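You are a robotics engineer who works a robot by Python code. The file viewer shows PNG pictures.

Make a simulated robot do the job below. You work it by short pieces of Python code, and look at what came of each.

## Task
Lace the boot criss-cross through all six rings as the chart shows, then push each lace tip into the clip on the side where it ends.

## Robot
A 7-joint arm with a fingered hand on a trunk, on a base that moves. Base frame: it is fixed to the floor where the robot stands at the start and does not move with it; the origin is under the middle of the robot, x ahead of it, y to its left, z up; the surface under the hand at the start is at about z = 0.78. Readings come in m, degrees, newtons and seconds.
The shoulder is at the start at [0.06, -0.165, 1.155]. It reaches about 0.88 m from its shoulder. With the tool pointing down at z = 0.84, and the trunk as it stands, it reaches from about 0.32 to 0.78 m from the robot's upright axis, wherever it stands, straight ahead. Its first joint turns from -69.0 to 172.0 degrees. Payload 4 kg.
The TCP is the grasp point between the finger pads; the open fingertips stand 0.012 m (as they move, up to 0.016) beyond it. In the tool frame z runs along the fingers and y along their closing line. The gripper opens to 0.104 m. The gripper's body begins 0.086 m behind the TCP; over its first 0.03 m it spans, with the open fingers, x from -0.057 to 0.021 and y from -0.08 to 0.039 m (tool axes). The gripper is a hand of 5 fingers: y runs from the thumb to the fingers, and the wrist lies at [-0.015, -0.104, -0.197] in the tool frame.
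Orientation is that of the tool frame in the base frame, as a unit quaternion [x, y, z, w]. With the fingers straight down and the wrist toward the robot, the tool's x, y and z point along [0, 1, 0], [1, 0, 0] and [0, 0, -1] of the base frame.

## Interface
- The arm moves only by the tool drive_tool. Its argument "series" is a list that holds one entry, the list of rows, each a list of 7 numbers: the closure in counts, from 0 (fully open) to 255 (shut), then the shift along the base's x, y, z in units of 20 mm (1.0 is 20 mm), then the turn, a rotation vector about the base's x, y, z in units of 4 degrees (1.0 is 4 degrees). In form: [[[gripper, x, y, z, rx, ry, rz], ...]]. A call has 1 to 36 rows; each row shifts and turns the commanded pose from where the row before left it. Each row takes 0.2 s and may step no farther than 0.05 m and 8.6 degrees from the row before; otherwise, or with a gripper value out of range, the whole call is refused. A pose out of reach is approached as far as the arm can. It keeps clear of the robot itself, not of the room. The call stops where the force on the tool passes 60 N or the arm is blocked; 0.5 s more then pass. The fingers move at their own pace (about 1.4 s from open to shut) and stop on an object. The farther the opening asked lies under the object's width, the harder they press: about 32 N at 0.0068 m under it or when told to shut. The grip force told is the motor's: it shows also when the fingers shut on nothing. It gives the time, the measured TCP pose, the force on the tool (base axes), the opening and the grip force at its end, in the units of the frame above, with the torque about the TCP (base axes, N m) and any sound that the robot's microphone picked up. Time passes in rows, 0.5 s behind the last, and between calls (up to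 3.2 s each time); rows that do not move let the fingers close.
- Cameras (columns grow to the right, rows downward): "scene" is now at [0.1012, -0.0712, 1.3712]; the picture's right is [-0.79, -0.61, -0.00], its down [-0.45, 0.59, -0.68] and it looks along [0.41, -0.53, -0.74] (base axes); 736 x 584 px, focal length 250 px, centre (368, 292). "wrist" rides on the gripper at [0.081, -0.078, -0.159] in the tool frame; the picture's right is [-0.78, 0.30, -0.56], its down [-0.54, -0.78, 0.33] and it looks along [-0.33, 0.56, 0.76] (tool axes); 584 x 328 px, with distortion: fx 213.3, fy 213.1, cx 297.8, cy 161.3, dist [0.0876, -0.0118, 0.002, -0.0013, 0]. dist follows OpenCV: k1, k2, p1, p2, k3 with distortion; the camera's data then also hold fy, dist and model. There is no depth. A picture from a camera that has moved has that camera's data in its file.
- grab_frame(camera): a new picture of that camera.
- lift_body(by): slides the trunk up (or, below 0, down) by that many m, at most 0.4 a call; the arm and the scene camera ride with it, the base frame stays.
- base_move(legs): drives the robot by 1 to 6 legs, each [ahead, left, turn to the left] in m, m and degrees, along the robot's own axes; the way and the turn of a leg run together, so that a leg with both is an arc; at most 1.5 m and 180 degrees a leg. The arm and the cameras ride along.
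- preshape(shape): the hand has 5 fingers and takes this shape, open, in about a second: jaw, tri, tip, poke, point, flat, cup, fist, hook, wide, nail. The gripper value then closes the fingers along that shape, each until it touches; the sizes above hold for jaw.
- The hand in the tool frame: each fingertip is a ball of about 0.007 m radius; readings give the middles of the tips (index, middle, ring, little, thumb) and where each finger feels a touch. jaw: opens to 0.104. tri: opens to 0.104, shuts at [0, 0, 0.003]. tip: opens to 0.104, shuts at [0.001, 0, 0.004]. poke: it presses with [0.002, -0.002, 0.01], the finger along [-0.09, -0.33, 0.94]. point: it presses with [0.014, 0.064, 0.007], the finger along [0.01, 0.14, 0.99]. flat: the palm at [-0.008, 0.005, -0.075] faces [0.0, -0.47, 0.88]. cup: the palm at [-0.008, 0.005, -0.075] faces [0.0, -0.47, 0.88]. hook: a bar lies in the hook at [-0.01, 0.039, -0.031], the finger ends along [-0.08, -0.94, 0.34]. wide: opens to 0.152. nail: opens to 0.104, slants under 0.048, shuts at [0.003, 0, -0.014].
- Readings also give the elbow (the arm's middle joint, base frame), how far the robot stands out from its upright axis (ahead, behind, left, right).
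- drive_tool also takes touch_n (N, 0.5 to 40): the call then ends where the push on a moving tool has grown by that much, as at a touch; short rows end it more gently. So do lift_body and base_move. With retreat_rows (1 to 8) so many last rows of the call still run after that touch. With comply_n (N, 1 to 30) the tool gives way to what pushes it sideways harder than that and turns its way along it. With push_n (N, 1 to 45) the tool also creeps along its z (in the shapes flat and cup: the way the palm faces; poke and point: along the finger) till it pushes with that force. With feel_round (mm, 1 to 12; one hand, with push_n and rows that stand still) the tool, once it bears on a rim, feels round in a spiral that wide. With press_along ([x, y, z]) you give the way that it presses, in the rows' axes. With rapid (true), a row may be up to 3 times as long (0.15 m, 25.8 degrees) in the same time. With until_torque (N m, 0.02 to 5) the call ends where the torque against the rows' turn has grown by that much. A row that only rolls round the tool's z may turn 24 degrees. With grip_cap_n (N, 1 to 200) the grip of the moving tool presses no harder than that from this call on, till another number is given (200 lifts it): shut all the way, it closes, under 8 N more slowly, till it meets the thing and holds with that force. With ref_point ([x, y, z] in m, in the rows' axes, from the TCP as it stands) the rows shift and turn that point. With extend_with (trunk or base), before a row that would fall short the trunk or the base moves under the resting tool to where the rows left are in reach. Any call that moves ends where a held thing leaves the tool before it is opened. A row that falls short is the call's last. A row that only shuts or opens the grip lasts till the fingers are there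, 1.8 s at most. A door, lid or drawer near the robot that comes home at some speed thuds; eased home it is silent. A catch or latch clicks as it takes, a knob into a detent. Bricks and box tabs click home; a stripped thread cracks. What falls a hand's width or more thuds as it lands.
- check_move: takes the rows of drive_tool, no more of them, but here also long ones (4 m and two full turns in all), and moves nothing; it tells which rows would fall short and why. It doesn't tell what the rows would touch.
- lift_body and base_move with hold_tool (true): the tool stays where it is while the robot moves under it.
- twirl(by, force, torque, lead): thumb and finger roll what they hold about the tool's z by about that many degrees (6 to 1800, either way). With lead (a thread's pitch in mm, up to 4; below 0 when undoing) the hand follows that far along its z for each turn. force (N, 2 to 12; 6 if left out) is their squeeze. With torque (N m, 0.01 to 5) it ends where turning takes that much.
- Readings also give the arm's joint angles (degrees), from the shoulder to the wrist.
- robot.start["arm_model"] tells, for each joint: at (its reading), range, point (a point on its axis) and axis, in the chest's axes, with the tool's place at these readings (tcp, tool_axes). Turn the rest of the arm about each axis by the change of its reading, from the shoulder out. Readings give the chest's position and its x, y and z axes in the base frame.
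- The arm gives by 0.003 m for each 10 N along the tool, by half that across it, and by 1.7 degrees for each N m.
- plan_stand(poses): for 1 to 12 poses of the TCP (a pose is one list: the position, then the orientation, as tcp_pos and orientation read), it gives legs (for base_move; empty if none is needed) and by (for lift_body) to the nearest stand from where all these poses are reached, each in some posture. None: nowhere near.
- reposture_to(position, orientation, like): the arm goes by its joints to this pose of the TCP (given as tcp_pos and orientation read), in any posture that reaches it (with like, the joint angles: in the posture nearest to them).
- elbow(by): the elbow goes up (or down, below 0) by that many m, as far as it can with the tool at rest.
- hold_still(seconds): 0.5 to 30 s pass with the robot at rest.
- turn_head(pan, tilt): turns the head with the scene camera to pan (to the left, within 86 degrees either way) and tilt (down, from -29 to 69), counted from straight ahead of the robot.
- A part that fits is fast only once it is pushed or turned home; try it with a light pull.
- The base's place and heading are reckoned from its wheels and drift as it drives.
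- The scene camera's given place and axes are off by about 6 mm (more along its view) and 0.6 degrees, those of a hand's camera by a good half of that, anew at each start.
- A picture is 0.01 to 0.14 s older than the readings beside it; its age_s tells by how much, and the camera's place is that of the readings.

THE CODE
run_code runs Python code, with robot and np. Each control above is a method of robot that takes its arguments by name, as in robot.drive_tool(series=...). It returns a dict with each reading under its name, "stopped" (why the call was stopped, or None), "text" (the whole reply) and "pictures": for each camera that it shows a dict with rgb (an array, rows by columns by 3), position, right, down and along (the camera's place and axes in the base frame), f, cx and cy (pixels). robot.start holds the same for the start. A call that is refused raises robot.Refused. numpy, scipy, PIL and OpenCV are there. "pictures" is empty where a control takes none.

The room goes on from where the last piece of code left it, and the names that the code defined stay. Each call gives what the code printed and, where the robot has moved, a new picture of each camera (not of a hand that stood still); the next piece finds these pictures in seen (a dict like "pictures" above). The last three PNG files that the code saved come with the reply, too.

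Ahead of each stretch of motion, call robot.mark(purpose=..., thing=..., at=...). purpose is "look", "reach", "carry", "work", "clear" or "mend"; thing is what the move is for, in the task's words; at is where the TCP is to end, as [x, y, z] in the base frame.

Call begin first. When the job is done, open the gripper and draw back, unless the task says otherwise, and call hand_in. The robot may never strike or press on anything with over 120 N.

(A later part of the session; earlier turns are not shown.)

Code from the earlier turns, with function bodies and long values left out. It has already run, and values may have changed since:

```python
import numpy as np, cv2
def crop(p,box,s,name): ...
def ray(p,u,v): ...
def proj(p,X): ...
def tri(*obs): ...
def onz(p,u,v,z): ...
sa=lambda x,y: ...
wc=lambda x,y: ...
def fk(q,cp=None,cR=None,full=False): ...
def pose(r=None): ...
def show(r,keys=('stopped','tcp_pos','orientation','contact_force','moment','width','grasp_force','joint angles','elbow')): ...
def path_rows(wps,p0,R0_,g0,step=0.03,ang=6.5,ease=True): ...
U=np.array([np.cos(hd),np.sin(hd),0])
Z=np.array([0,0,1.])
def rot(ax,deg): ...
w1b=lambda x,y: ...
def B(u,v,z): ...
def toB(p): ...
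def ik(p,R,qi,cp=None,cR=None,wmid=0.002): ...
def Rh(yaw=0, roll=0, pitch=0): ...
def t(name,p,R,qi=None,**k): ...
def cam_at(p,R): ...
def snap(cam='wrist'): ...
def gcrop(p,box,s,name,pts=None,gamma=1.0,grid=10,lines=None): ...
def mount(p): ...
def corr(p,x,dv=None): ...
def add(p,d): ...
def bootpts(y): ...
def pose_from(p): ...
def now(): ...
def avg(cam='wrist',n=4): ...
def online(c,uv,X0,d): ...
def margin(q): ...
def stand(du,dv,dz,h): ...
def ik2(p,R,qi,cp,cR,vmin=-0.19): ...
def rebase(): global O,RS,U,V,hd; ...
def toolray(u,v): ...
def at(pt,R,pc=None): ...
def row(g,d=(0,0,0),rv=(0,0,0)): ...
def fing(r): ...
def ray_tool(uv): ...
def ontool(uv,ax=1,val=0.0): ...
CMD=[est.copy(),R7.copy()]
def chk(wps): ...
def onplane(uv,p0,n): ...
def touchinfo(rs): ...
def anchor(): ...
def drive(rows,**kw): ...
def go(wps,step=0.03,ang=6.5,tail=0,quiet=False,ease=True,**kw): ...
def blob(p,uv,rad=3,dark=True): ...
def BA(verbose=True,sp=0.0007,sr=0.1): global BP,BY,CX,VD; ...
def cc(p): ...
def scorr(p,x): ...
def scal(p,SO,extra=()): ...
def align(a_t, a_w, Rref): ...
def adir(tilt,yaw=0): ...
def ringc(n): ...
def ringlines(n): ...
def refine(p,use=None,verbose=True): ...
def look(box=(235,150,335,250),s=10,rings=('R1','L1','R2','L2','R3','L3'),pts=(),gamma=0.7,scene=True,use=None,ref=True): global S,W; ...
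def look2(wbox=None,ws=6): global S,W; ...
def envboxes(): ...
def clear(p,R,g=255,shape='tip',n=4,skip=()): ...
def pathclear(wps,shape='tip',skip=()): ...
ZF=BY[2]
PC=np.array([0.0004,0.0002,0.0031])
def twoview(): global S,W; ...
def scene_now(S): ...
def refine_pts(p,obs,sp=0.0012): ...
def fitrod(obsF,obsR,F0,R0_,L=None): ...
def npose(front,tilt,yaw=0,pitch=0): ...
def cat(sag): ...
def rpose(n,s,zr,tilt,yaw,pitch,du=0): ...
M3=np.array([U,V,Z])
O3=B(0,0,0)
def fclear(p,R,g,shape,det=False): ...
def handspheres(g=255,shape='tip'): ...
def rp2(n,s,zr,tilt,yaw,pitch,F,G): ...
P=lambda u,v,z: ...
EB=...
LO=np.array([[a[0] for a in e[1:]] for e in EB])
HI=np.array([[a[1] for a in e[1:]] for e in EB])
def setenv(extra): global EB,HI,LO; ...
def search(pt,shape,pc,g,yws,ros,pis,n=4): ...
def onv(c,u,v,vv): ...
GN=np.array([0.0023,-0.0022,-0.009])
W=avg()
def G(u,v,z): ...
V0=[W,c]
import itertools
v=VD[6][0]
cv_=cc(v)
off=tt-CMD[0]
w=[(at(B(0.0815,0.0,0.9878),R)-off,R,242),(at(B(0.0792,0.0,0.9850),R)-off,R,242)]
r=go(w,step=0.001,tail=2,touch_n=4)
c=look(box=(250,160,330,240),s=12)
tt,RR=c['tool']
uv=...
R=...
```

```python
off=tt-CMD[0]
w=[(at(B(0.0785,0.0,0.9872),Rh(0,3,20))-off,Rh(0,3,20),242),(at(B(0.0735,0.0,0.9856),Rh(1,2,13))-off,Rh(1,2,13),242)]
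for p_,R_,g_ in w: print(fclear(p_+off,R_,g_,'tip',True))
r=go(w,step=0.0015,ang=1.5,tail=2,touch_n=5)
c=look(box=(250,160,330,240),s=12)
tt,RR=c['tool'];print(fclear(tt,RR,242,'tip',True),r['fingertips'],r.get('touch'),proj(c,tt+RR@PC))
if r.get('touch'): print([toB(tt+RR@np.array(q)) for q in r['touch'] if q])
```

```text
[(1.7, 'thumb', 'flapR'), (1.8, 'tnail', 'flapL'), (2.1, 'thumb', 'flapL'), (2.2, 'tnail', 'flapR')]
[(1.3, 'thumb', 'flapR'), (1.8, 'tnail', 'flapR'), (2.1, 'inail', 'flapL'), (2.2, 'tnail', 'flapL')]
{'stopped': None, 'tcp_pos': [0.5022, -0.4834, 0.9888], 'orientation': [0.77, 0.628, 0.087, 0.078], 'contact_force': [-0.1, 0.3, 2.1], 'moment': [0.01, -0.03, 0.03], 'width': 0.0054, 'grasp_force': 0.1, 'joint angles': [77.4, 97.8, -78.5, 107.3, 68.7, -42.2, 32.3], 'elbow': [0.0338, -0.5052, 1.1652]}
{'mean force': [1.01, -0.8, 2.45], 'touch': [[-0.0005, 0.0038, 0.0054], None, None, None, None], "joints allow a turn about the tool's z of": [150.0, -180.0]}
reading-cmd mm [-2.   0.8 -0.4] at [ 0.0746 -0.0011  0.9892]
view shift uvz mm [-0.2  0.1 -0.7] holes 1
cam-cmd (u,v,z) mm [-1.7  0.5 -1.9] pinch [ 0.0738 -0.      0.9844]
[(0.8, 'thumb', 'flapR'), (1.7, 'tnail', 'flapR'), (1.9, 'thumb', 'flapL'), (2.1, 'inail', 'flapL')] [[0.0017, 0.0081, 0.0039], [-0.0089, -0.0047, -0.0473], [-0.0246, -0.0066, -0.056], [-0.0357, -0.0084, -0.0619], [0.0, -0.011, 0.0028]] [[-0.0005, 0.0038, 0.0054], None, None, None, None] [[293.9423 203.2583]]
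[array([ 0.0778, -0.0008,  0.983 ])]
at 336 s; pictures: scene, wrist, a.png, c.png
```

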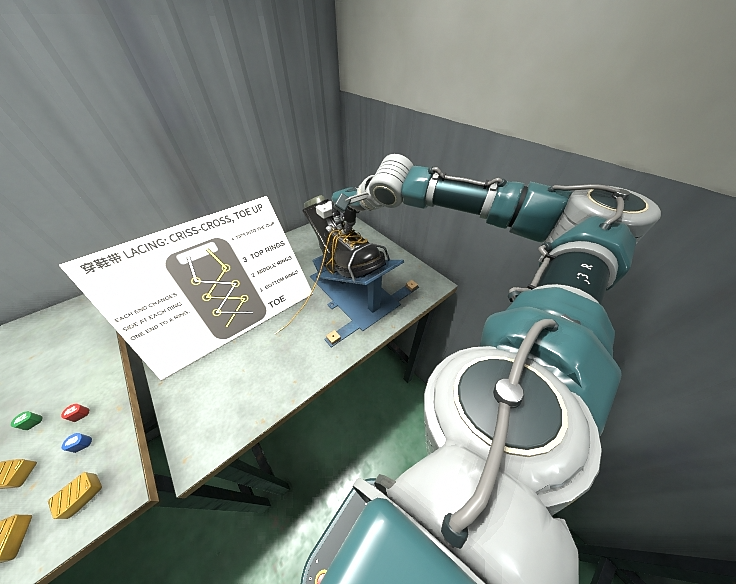

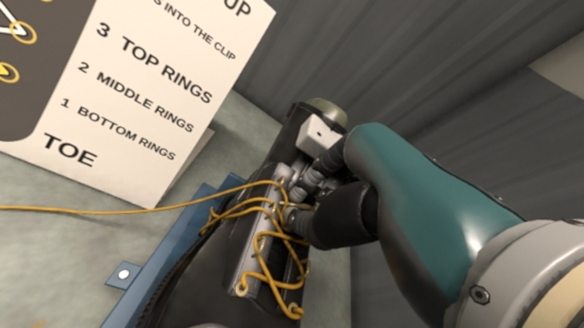

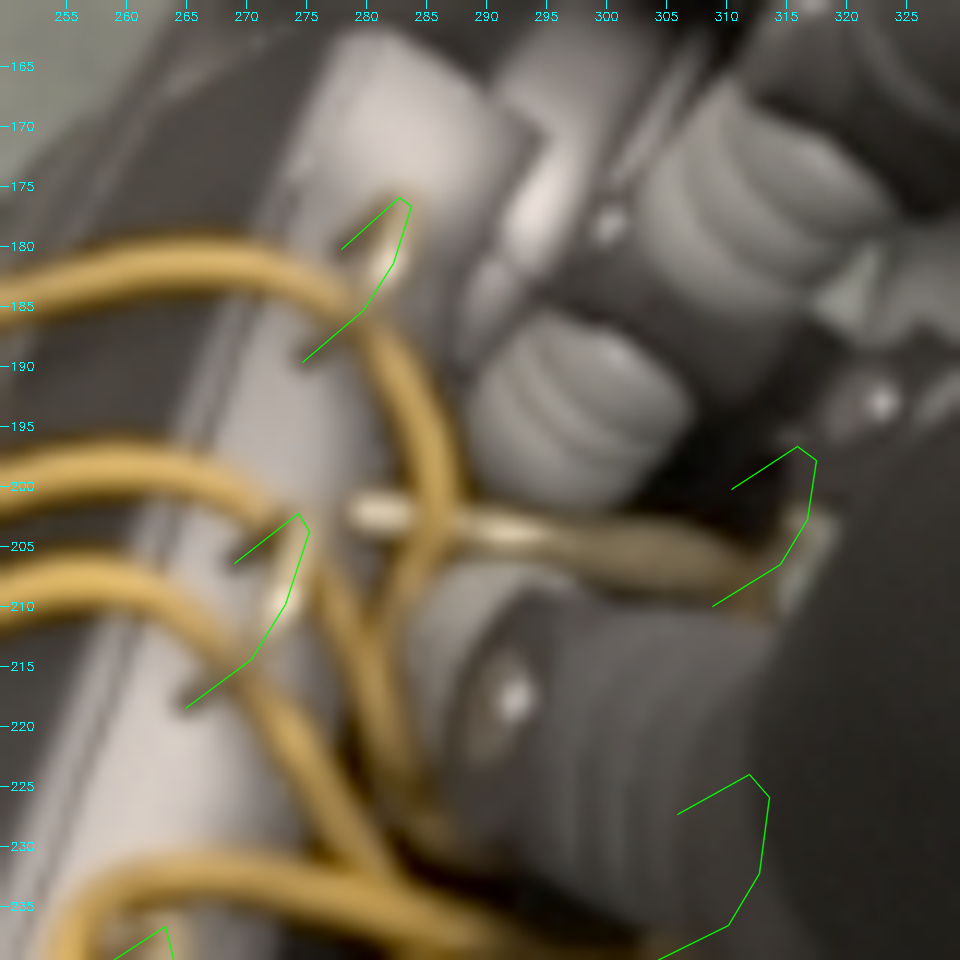

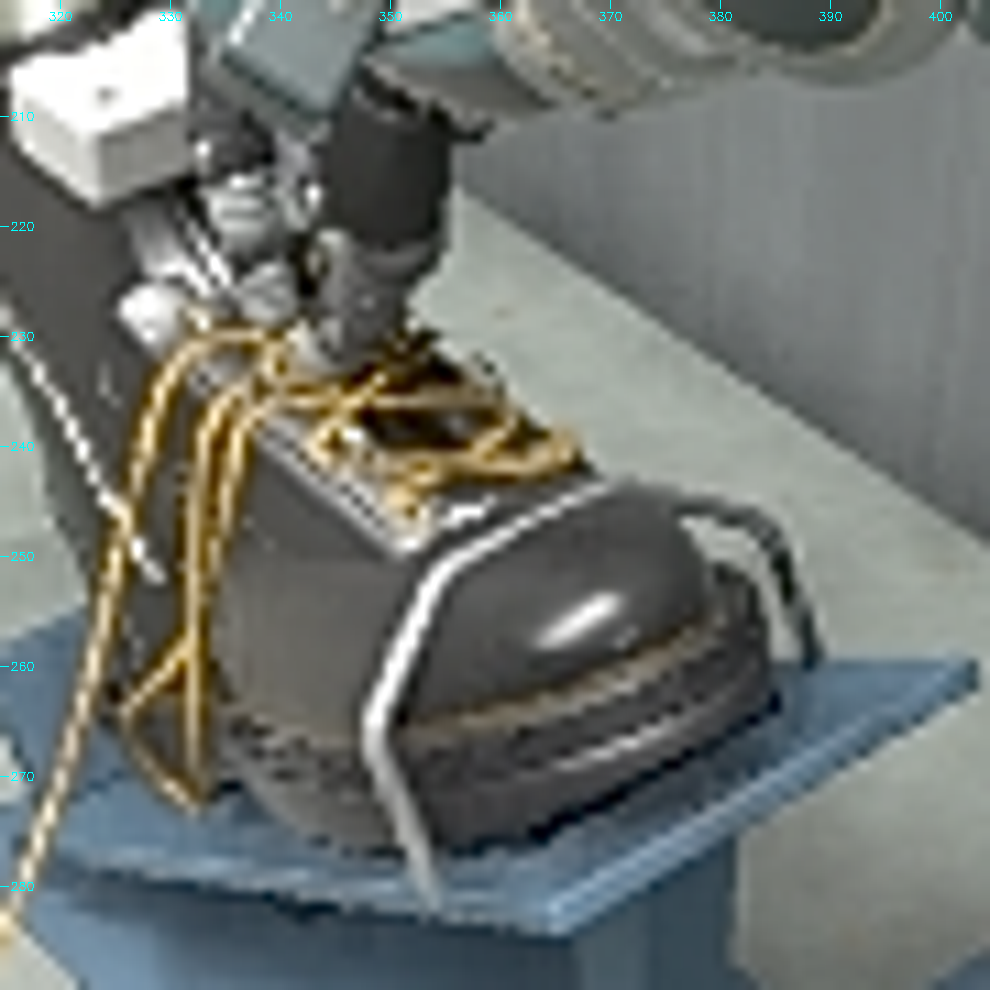

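```python
for uv in [(278.5,202),(292,203.8),(305,206.5)]: 
    X=onz(c,*uv,ZF+0.002);print(toB(X),RR.T@(X-tt))
R=CMD[1].copy()
r=go([(CMD[0]-0.0008*U-0.0018*Z,R,242)],step=0.0006,tail=2,touch_n=3.5,ease=False)
c=look(box=(250,160,330,240),s=12,scene=False)
tt,RR=c['tool'];print(fclear(tt,RR,242,'tip',True),r['fingertips'],r.get('touch'),proj(c,tt+RR@PC))
if r.get('touch'): print([toB(tt+RR@np.array(q)) for q in r['touch'] if q])
```

```text
[0.0686 0.0136 0.9817] [ 0.014  -0.0053  0.0051]
[0.0743 0.0004 0.9817] [0.0007 0.0001 0.0059]
[ 0.0793 -0.0137  0.9817] [-0.0134  0.0048  0.0065]
{'stopped': None, 'tcp_pos': [0.5029, -0.4844, 0.9858], 'orientation': [0.77, 0.628, 0.087, 0.078], 'contact_force': [-1.2, -1.6, 2.1], 'moment': [-0.02, 0.04, 0.01], 'width': 0.0054, 'grasp_force': 0.0, 'joint angles': [77.1, 97.9, -78.7, 107.3, 68.5, -41.7, 32.4], 'elbow': [0.0336, -0.5045, 1.1646]}
{'mean force': [0.05, -0.74, 2.1], 'touch': [[-0.001, 0.0041, 0.0043], None, None, None, [0.0017, -0.0121, 0.0094]], "joints allow a turn about the tool's z of": [150.0, -180.0]}
reading-cmd mm [-0.5 -0.4 -1.6] at [ 0.0738 -0.0011  0.9874]
view shift uvz mm [ 0.2  0.8 -1.8] holes 1
cam-cmd (u,v,z) mm [-1.7  0.4 -1.6] pinch [ 0.073  -0.0002  0.9829]
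[(0.3, 'thumb', 'flapR'), (1.6, 'tnail', 'flapR'), (1.7, 'thumb', 'flapL'), (2.1, 'thumb2', 'flapR')] [[0.0014, 0.0104, 0.0053], [-0.0089, -0.0047, -0.0473], [-0.0246, -0.0066, -0.056], [-0.0357, -0.0084, -0.0619], [-0.0004, -0.0096, 0.002]] [[-0.001, 0.0041, 0.0043], None, None, None, [0.0017, -0.0121, 0.0094]] [[293.9423 203.2583]]
[array([ 0.0771, -0.0015,  0.9826]), array([0.0625, 0.0012, 0.974 ])]
at 338 s; pictures: scene, wrist, a.png
```

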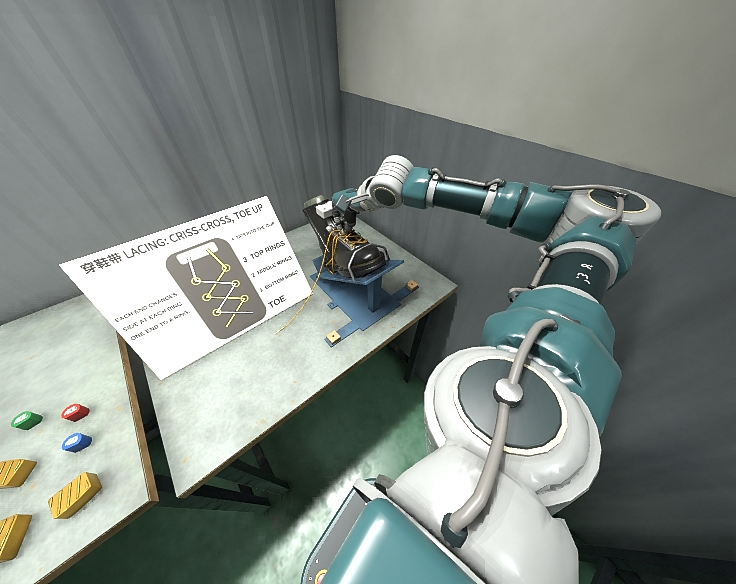

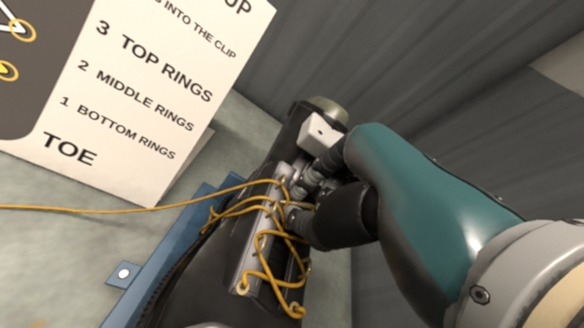

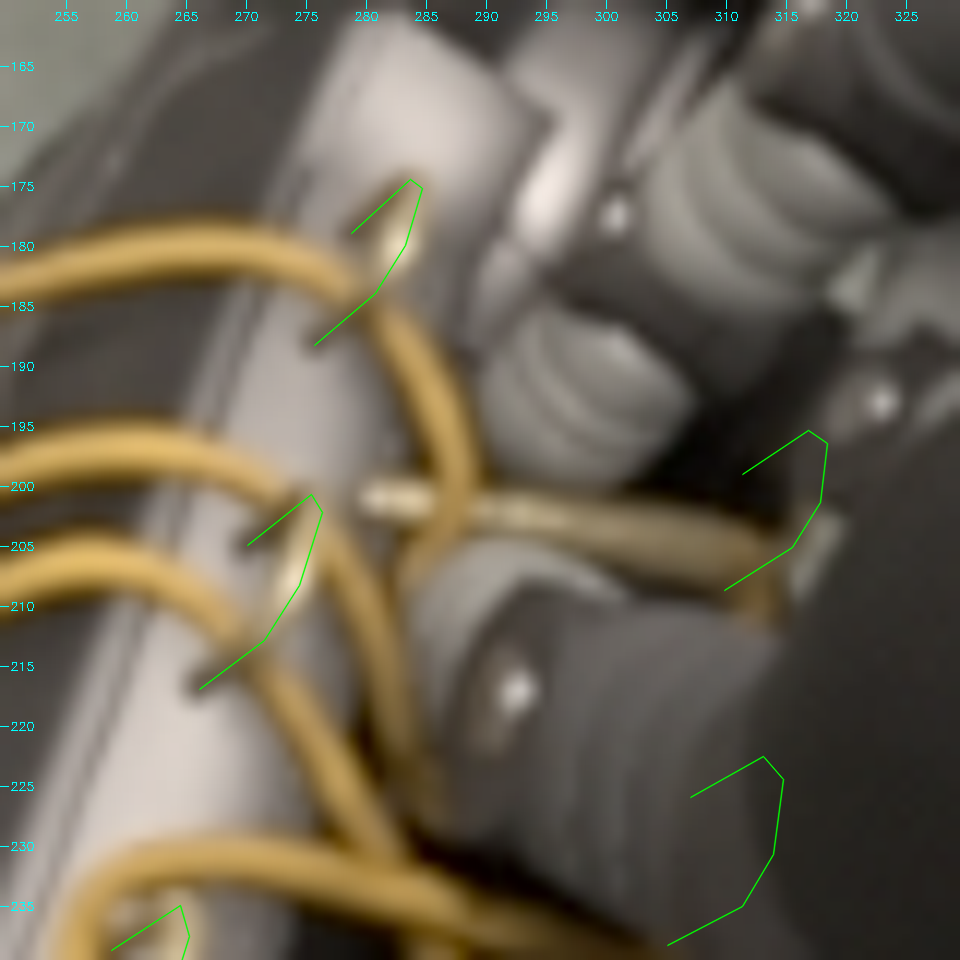

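```python
r=drive([[255,0,0,0,0,0,0]]*3,grip_cap_n=3.5)
print(r['fingertips'][0],r['fingertips'][4],r.get('touch'),r['grasp_force'],r['width'],r['contact_force'])
c=look(box=(250,160,330,240),s=12,scene=False)
tt,RR=c['tool']
```

```text
[0.0008, 0.0114, 0.0045] [0.0005, -0.0054, 0.0022] [[0.0002, 0.0057, 0.0044], None, None, None, [0.0007, -0.0038, 0.0076]] 3.6 0.0032 [-2.2, 0.6, 3.0]
view shift uvz mm [-0.4 -0.4 -1.4] holes 1
cam-cmd (u,v,z) mm [-2.2  0.5 -1.7] pinch [ 0.0725 -0.      0.9828]
at 339 s; pictures: scene, wrist, a.png
```

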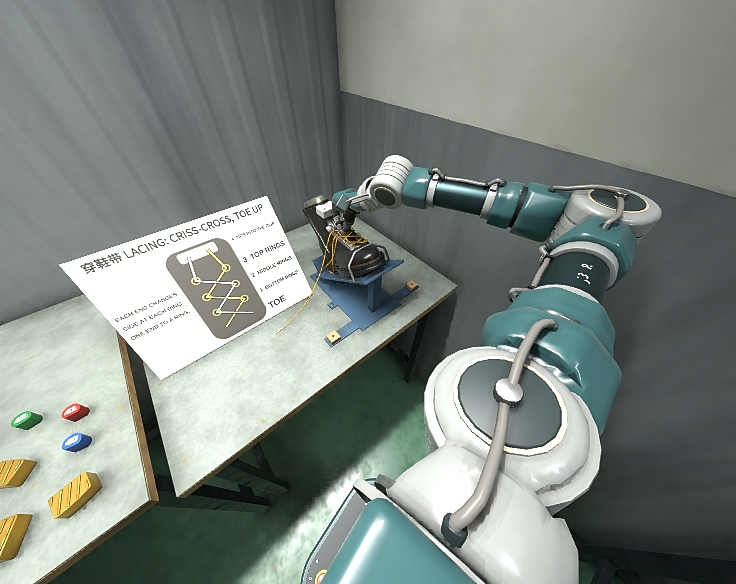

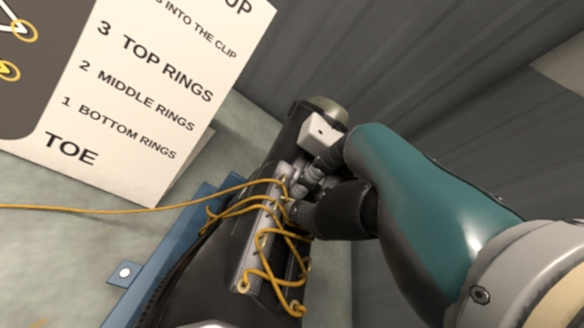

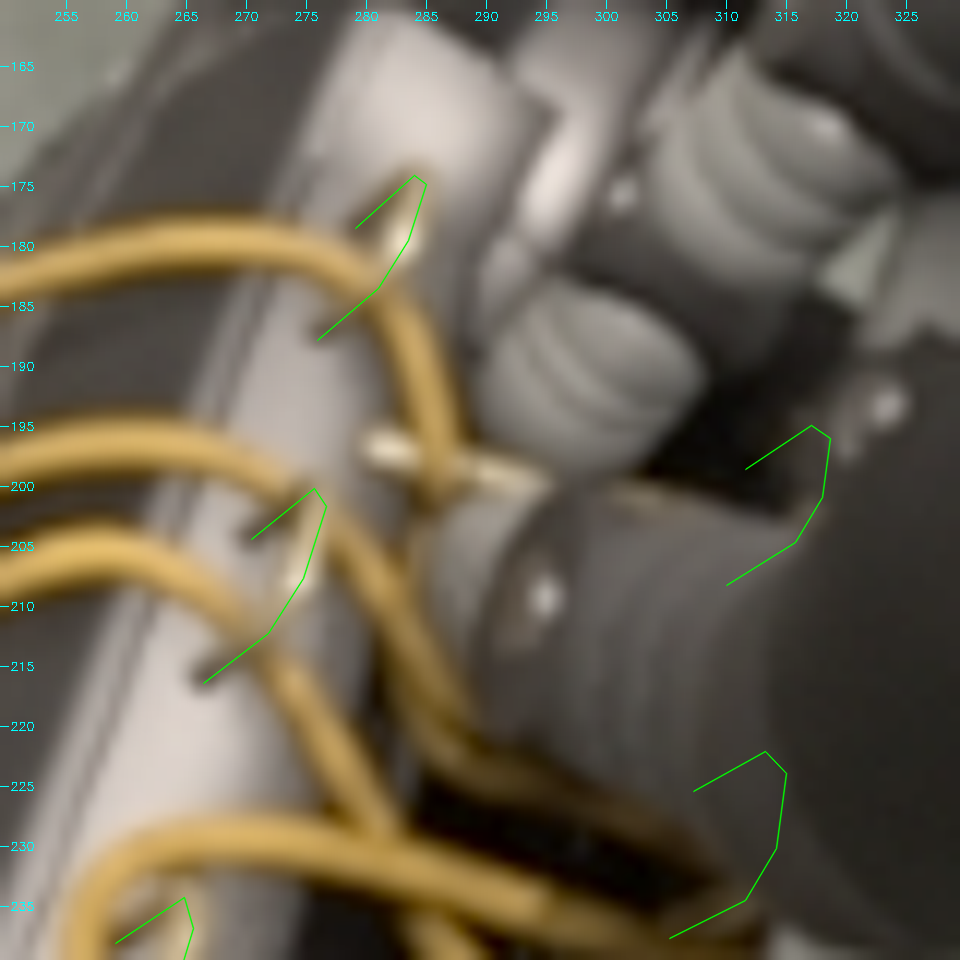

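```python
off=tt-CMD[0]
robot.mark(purpose='work',thing='pull the lace through the top right ring',at=list(map(float,at(B(0.0835,-0.001,0.9905),Rh(-2,0,22)))))
w=[(at(B(0.0735,-0.0005,0.9858),Rh(1,2,14))-off,Rh(1,2,14),255),(at(B(0.0832,-0.002,0.9903),Rh(-2,0,22))-off,Rh(-2,0,22),255)]
for p_,R_,g_ in w: print(fclear(p_+off,R_,245,'tip',True))
r=go(w,step=0.002,ang=2,tail=1)
c=look(box=(250,160,330,240),s=12)
tt,RR=c['tool'];print(r['fingertips'][0],r['fingertips'][4],r.get('touch'))
```

```text
[(0.9, 'thumb', 'flapR'), (1.3, 'tnail', 'flapR'), (2.5, 'inail', 'flapR'), (2.6, 'inail', 'flapL')]
[(-0.2, 'tnail', 'flapR'), (2.1, 'thumb', 'flapR'), (4.2, 'tnail', 'flapL'), (5.2, 'thumb', 'flapL')]
{'stopped': 'stopped in row 9: the held thing left the tool; the commanded pose is now the measured one', 'tcp_pos': [0.5115, -0.4886, 0.994], 'orientation': [0.777, 0.601, 0.117, 0.146], 'contact_force': [0.8, 0.9, 1.0], 'moment': [-0.02, 0.0, -0.03], 'width': 0.0, 'grasp_force': 3.5, 'joint angles': [76.9, 99.4, -81.4, 111.4, 50.3, -36.5, 48.8], 'elbow': [0.025, -0.504, 1.1687]}
{"joints allow a turn about the tool's z of": [140.0, -10.0], 'stopped in row 9': 'the held thing left the tool; the commanded pose is now the measured one'}
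reading-cmd mm [-0.3 -0.6  0.3] at [ 0.0828 -0.0032  0.9937]
view shift uvz mm [-0.9  0.1 -0.6] holes 1
cam-cmd (u,v,z) mm [-0.8  0.7 -0.9] pinch [ 0.0834 -0.0021  0.99  ]
[0.0005, 0.0056, 0.004] [-0.0001, -0.0026, 0.0031] None
at 341 s; pictures: scene, wrist, a.png, c.png
```

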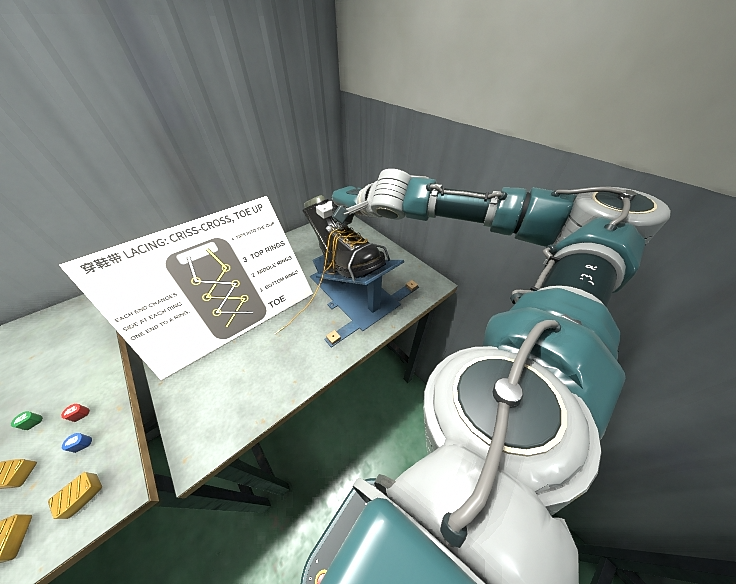

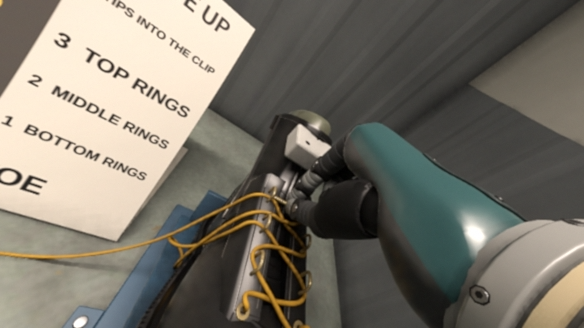

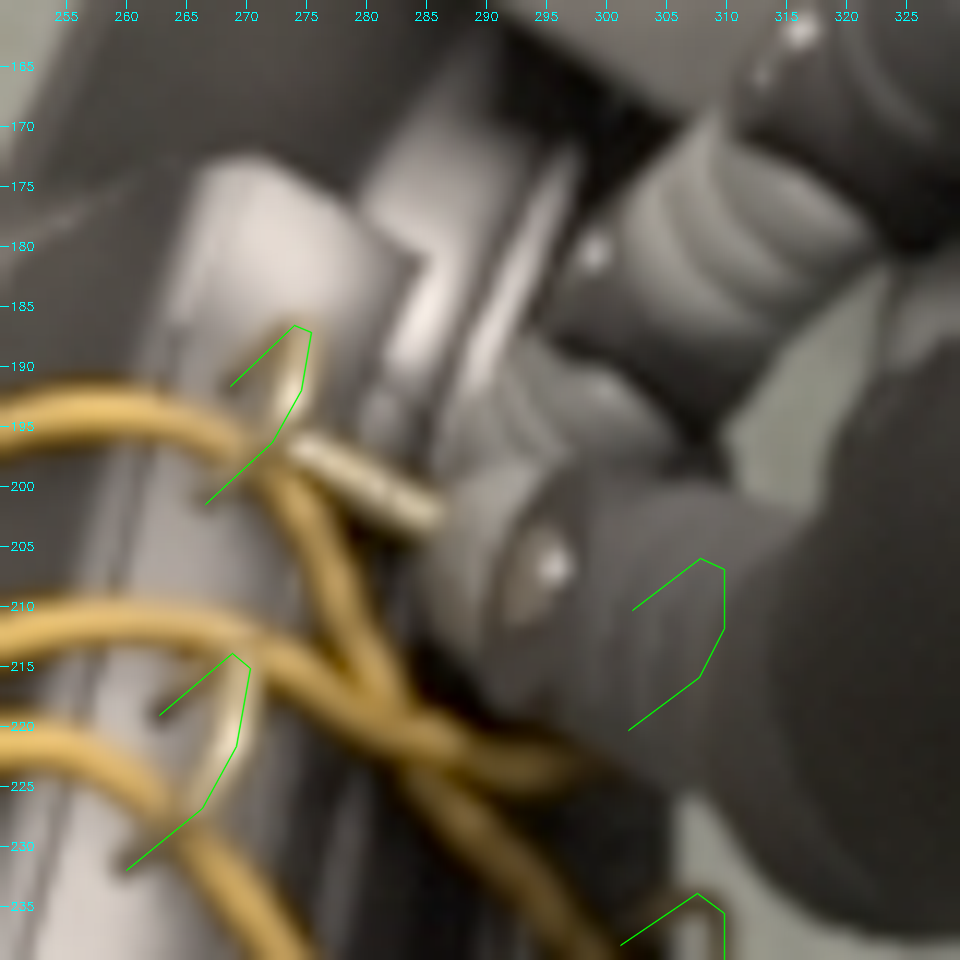

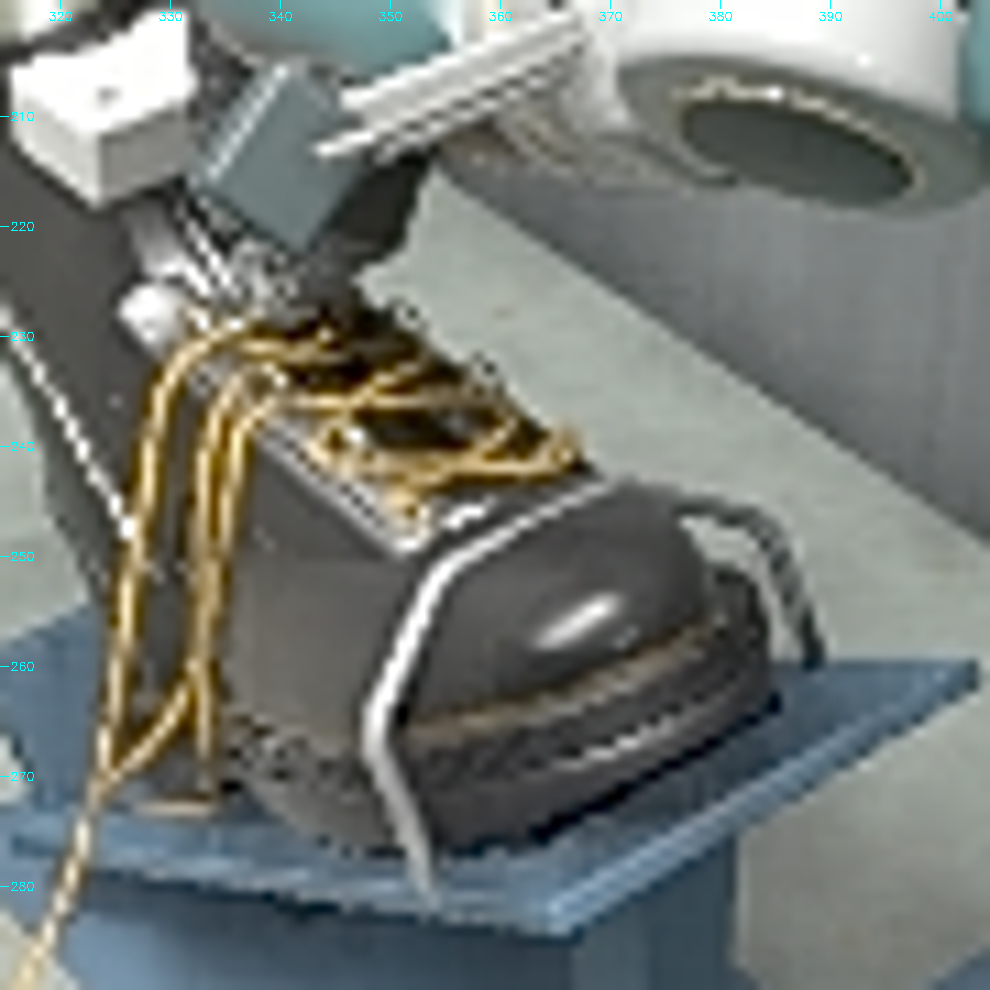

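```python
for uv in [(273.8,196.3),(286,202.5)]: 
    X=onz(c,*uv,ZF+0.002);print('rod',toB(X))
for uv in [(274,200),(277,208),(281,217),(285,226),(295,235)]: print('A',toB(onz(c,*uv,ZF+0.003)))
for uv in [(270,213.5),(278,218),(287,222),(297,223)]: print('B',toB(onz(c,*uv,ZF+0.004)))
ramp=[('floor',(0,0.2),(-0.01,0.01),(0.9,0.974))]+[('ramp',(u,0.2),(-0.008,0.008),(0.9,0.974+(u-0.075)*0.48)) for u in np.arange(0.078,0.13,0.003)]
lac=[('x2',(0.060,0.068),(-0.008,0.008),(0.9,0.979)),('x1',(0.036,0.045),(-0.008,0.008),(0.9,0.980))]
setenv(ramp+lac)
def hs3(g):
    H=handspheres(g,'nail');out=[]
    for h in H:
        r_=h[3]
        if h[4]=='thIP': r_=0.0097
        if h[4]=='th3': r_=0.0083
        if h[4]=='th2': r_=0.0075
        out.append((h[0],h[1],h[2],r_,h[4]))
    return out
H3=hs3(240);C3=np.array([h[:3] for h in H3]);r3=np.array([h[3] for h in H3])
def fc3(p,R,det=False):
    q=(p+C3@R.T-O3)@M3.T
    D=np.maximum(LO[None]-q[:,None],q[:,None]-HI[None])
    d=np.linalg.norm(np.maximum(0,D),axis=2)+np.minimum(D.max(2),0)-r3[:,None]
    if det:
        i=np.dstack(np.unravel_index(np.argsort(d.ravel())[:4],d.shape))[0];return [(round(float(d[a,b])*1000,1),H3[a][4],EB[b][0]) for a,b in i]
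    return d.min()
for ug,vg in [(0.085,-0.008),(0.085,-0.004),(0.085,0.0),(0.085,0.004),(0.085,0.008),(0.082,-0.006),(0.082,0),(0.081,0.006),(0.078,0),(0.078,0.005)]:
    res=[]
    for yw,ro,pi in itertools.product(range(-45,46,5),range(-40,41,5),range(-5,31,5)):
        R=Rh(yw,ro,pi);res.append((fc3(at(B(ug,vg,ZF+0.0025),R,GN),R),yw,ro,pi))
    res.sort(reverse=True);print((ug,vg))
    for b in res[:2]:
        R=Rh(*b[1:]);print('   ',b[1:],fc3(at(B(ug,vg,ZF+0.0025),R,GN),R,True)[:3])
```

```text
rod [0.0873 0.0148 0.9817]
rod [0.0879 0.0011 0.9817]
A [0.0824 0.0145 0.9827]
A [0.0759 0.0102 0.9827]
A [0.0691 0.005  0.9827]
A [0.0626 0.     0.9827]
A [ 0.0591 -0.0108  0.9827]
B [0.0662 0.0164 0.9837]
B [0.0658 0.0084 0.9837]
B [ 0.0664 -0.0009  0.9837]
B [ 0.0705 -0.0114  0.9837]
(0.085, -0.008)
    (-35, 10, 0) [(-0.9, 'idx', 'R3'), (-0.6, 'idx2', 'R3'), (-0.4, 'nail', 'flapR')]
    (-30, 20, 0) [(-1.1, 'nail', 'flapR'), (-1.1, 'nail', 'flapR'), (-1.1, 'nail', 'flapR')]
(0.085, -0.004)
    (-25, 25, 15) [(-0.4, 'nail', 'flapR'), (-0.3, 'idx2', 'R3'), (-0.1, 'nail', 'ramp')]
    (-35, 20, 5) [(-0.9, 'idx', 'ramp'), (-0.9, 'idx2', 'R3'), (-0.8, 'thIP', 'L2')]
(0.085, 0.0)
    (25, -40, 15) [(-1.3, 'nail', 'ramp'), (-1.2, 'idx', 'ramp'), (-1.1, 'idxDIP', 'L3')]
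    (20, -35, 15) [(-1.4, 'nail', 'ramp'), (-1.2, 'idx', 'ramp'), (-0.4, 'idx', 'ramp')]
(0.085, 0.004)
    (20, -30, 15) [(-1.0, 'idx2', 'L3'), (-1.0, 'nail', 'flapL'), (-0.3, 'idx', 'ramp')]
    (15, -35, 15) [(-1.3, 'nail', 'flapL'), (-0.8, 'idx', 'ramp'), (-0.8, 'thumb', 'flapL')]
(0.085, 0.008)
    (20, -35, 10) [(-2.1, 'idx', 'L3'), (-2.1, 'nail', 'flapL'), (-1.8, 'thumb', 'flapL')]
    (15, -40, 10) [(-2.2, 'thumb', 'flapL'), (-2.1, 'nail', 'flapL'), (-1.9, 'nail', 'flapL')]
(0.082, -0.006)
    (-20, 20, 15) [(-1.4, 'idx2', 'R3'), (-1.0, 'idxPIP', 'clip'), (-0.6, 'nail', 'flapR')]
    (-20, 30, 5) [(-1.5, 'idx2', 'R3'), (-1.4, 'idxPIP', 'clip'), (-1.4, 'nail', 'flapR')]
(0.082, 0)
    (-25, 30, 10) [(-0.2, 'midDIP', 'R3'), (0.2, 'idxDIP', 'R3'), (0.2, 'thIP', 'L2')]
    (-20, 30, 15) [(-0.3, 'thumb', 'x2'), (-0.2, 'nail', 'flapL'), (-0.1, 'midDIP', 'R3')]
(0.081, 0.006)
    (25, -5, 20) [(-1.6, 'thumb', 'x2'), (-1.4, 'thIP', 'flapR'), (-1.4, 'nail', 'flapL')]
    (20, 0, 20) [(-1.6, 'thumb', 'x2'), (-1.6, 'thIP', 'x1'), (-1.3, 'thIP', 'flapR')]
(0.078, 0)
    (-25, 35, 0) [(-1.5, 'idxDIP', 'R3'), (-1.5, 'nail', 'flapR'), (-1.3, 'nail', 'x2')]
    (-30, 20, 0) [(-1.6, 'idxPIP', 'clip'), (-1.3, 'idxDIP', 'R3'), (-1.1, 'nail', 'flapR')]
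(0.078, 0.005)
    (-20, 35, 10) [(-1.1, 'nail', 'flapL'), (-1.1, 'thumb', 'flapL'), (-1.0, 'midDIP', 'R2')]
    (-20, 40, 5) [(-1.3, 'nail', 'ramp'), (-1.3, 'midDIP', 'R3'), (-1.1, 'nail', 'x2')]
at 341 s; pictures: none, as the robot has not moved
```

```python
off=tt-CMD[0]
R=Rh(0,2,21)
robot.mark(purpose='mend',thing='draw the slipped lace tip toward the toe for a nail grip',at=list(map(float,at(B(0.078,0,0.9868),R))))
w=[(at(B(0.0832,-0.0005,0.9905),R)-off,R,238)]
r=go(w,step=0.001,tail=1,quiet=True)
print(r['fingertips'][0],r['fingertips'][4])
w=[(at(B(0.0822,0.0,0.9885),R)-off,R,238),(at(B(0.0768,0.0,0.9865),R)-off,R,238)]
r=go(w,step=0.0015,ang=1.5,tail=1,touch_n=5)
c=look(box=(250,160,330,240),s=12,scene=False)
tt,RR=c['tool'];print(r['fingertips'][0],r['fingertips'][4],r.get('touch'))
if r.get('touch'): print([toB(tt+RR@np.array(q)) for q in r['touch'] if q])
```

```text
[0.0007, 0.0105, 0.0038] [-0.0002, -0.0105, 0.0028]
{'stopped': None, 'tcp_pos': [0.507, -0.4846, 0.99], 'orientation': [0.77, 0.611, 0.128, 0.133], 'contact_force': [0.3, 0.0, 1.7], 'moment': [0.0, 0.01, 0.02], 'width': 0.0075, 'grasp_force': 0.1, 'joint angles': [76.1, 100.5, -81.5, 111.0, 54.5, -33.3, 45.6], 'elbow': [0.022, -0.5013, 1.1693]}
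{'touch': [[0.0013, 0.0061, 0.0074], None, None, None, None], "joints allow a turn about the tool's z of": [140.0, -10.0]}
reading-cmd mm [ 1.2  0.  -0.2] at [ 0.0763 -0.0012  0.9902]
view shift uvz mm [-0.8 -0.4 -0.8] holes 1
cam-cmd (u,v,z) mm [ 1.4  0.2 -1.1] pinch [ 0.079  -0.0005  0.9863]
[0.0007, 0.0105, 0.0038] [-0.0002, -0.0105, 0.0028] [[0.0013, 0.0061, 0.0074], None, None, None, None]
[array([0.086 , 0.0004, 0.9844])]
at 345 s; pictures: scene, wrist, a.png
```

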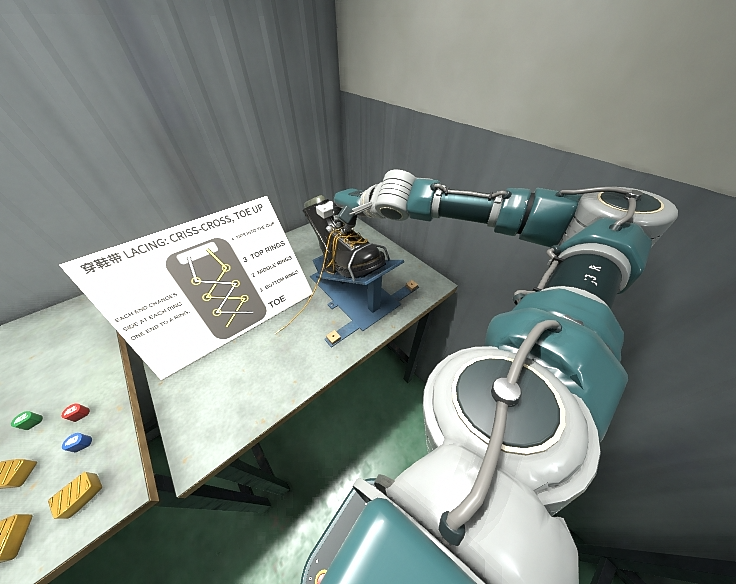

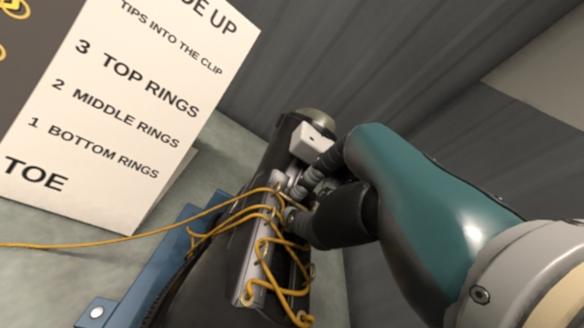

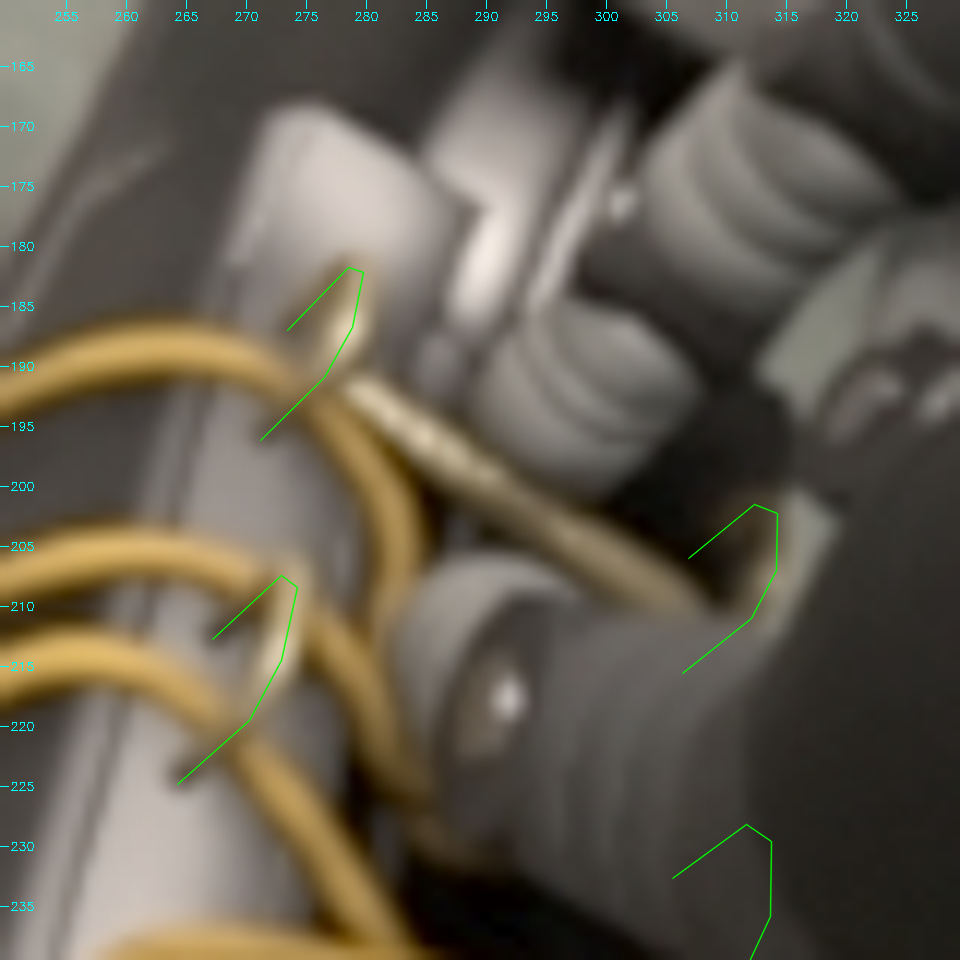

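```python
for uv in [(278.8,191.3),(292,201),(306,210)]: print('rod',toB(onz(c,*uv,ZF+0.002)))
R=CMD[1].copy()
r=go([(CMD[0]-0.004*U-0.0005*Z,R,238)],step=0.001,ang=1.5,tail=1,touch_n=5,ease=False)
c=look(box=(250,160,330,240),s=12,scene=False)
tt,RR=c['tool'];print(r['fingertips'][0],r['fingertips'][4],r.get('touch'))
if r.get('touch'): print([toB(tt+RR@np.array(q)) for q in r['touch'] if q])
```

```text
rod [0.0877 0.0144 0.9817]
rod [ 0.0851 -0.0009  0.9817]
rod [ 0.0838 -0.0176  0.9817]
{'stopped': None, 'tcp_pos': [0.5022, -0.4848, 0.9891], 'orientation': [0.769, 0.612, 0.129, 0.133], 'contact_force': [1.9, 0.2, 4.3], 'moment': [0.0, -0.01, 0.01], 'width': 0.0079, 'grasp_force': 0.1, 'joint angles': [76.0, 101.2, -81.6, 111.9, 54.1, -33.1, 46.0], 'elbow': [0.015, -0.5022, 1.17]}
{'touch': [[-0.0004, 0.007, 0.0093], None, None, None, None], "joints allow a turn about the tool's z of": [140.0, -10.0]}
reading-cmd mm [ 0.3 -1.  -0.6] at [ 0.0723 -0.0012  0.9897]
view shift uvz mm [-0.1  0.9 -0.6] holes 1
cam-cmd (u,v,z) mm [-0.5  0.8 -0.2] pinch [0.0731 0.0001 0.9866]
[0.0007, 0.0105, 0.0038] [-0.0002, -0.0105, 0.0028] [[-0.0004, 0.007, 0.0093], None, None, None, None]
[array([ 0.0817, -0.0007,  0.9833])]
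at 347 s; pictures: scene, wrist, a.png
```

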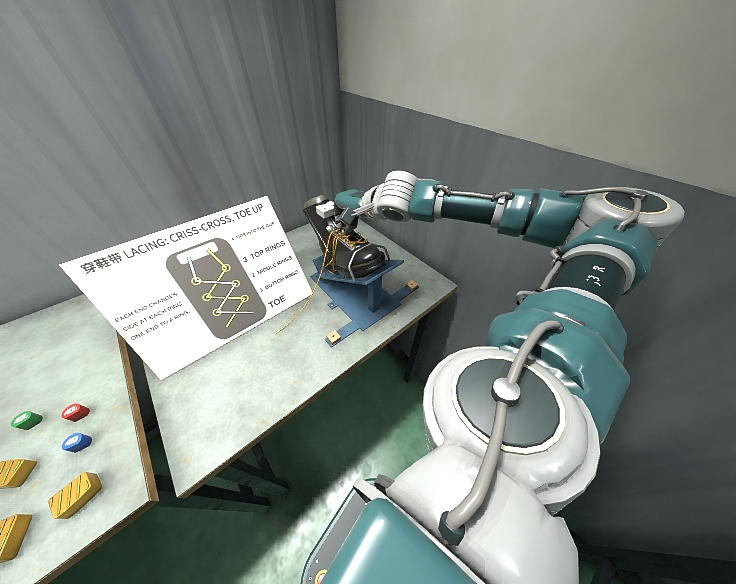

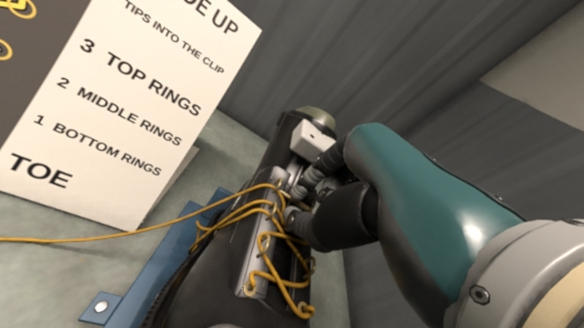

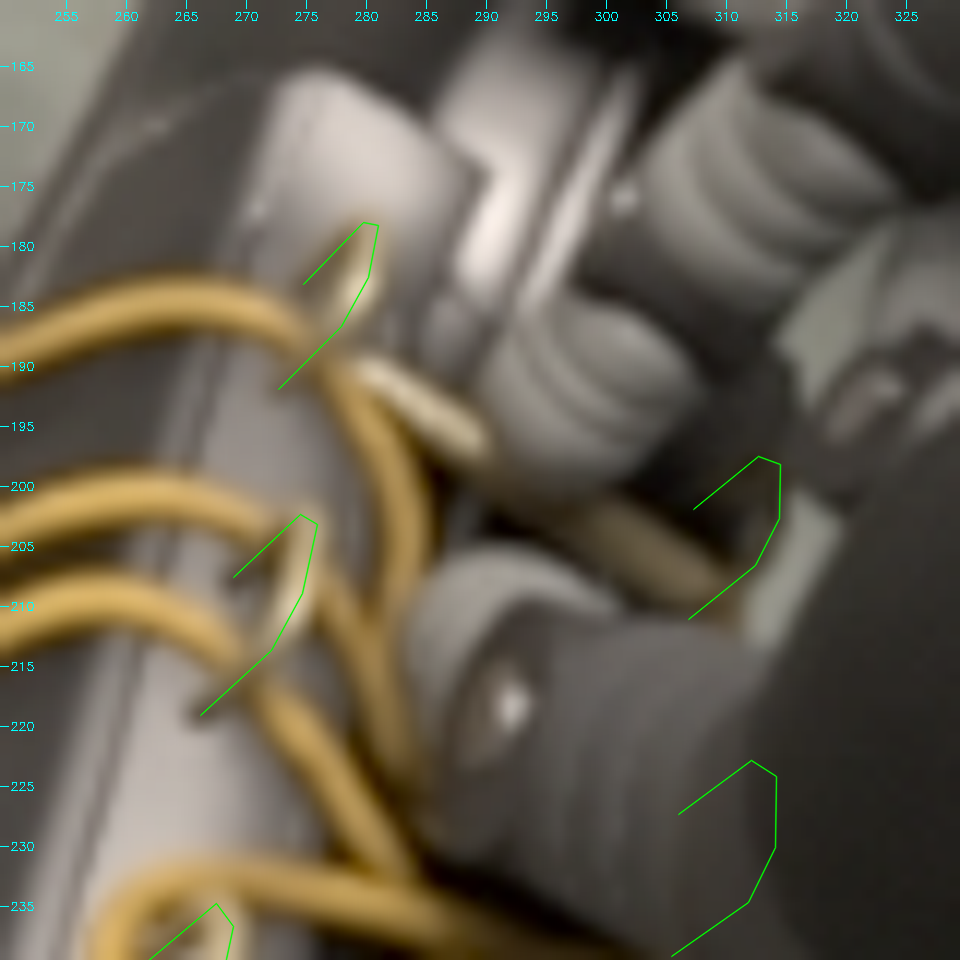

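```python
for uv in [(279,189.7),(289,196),(300,203.5),(309,209.5)]: print('rod',toB(onz(c,*uv,ZF+0.002)))
off=tt-CMD[0]
R=CMD[1].copy();R2_=Rh(0,2,22)
robot.mark(purpose='mend',thing='lift to change to the nail grip for the lace tip',at=list(map(float,at(B(0.070,-0.004,1.04),R2_))))
w=[(CMD[0]+0.008*Z-0.001*U,R,238),(at(B(0.066,-0.002,1.048),R2_)-off,R2_,238)]
for sh in ('tip','nail'): print(fclear(w[-1][0]+off,R2_,0,sh,True),fclear(w[-1][0]+off,R2_,128,sh,True))
r=go(w,step=0.012,tail=1)
c=look(box=(240,170,330,260),s=11,scene=False)
tt,RR=c['tool']
```

```text
rod [0.0841 0.0149 0.9817]
rod [0.0834 0.0034 0.9817]
rod [ 0.082  -0.0098  0.9817]
rod [ 0.0809 -0.0209  0.9817]
[(28.2, 'tnail', 'R1'), (29.7, 'tnail', 'L1'), (31.5, 'thumb', 'R1'), (33.1, 'thumb', 'L1')] [(31.6, 'inail', 'clip'), (31.8, 'inail', 'clip'), (32.8, 'idx', 'clip'), (36.8, 'tnail', 'R1')]
[(46.3, 'nail', 'L1'), (46.4, 'nail', 'R1'), (46.6, 'nail', 'L1'), (46.7, 'nail', 'R1')] [(49.0, 'nail', 'clip'), (49.3, 'nail', 'clip'), (49.8, 'idx', 'clip'), (50.3, 'nail', 'clip')]
{'stopped': None, 'tcp_pos': [0.4945, -0.4854, 1.05], 'orientation': [0.768, 0.611, 0.13, 0.139], 'contact_force': [0.4, 0.3, 0.7], 'moment': [0.0, 0.03, -0.01], 'width': 0.0061, 'grasp_force': 0.0, 'joint angles': [77.7, 103.1, -72.9, 113.1, 64.3, -40.6, 37.6], 'elbow': [0.0038, -0.5014, 1.1743]}
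{"joints allow a turn about the tool's z of": [140.0, -190.0]}
reading-cmd mm [ 0.  -1.2 -1. ] at [ 0.0651 -0.0033  1.051 ]
view shift uvz mm [-1.1 -0.1 -0.6] holes 1
cam-cmd (u,v,z) mm [-1.2  0.7 -2. ] pinch [ 0.0652 -0.0021  1.0463]
at 349 s; pictures: scene, wrist, a.png
```

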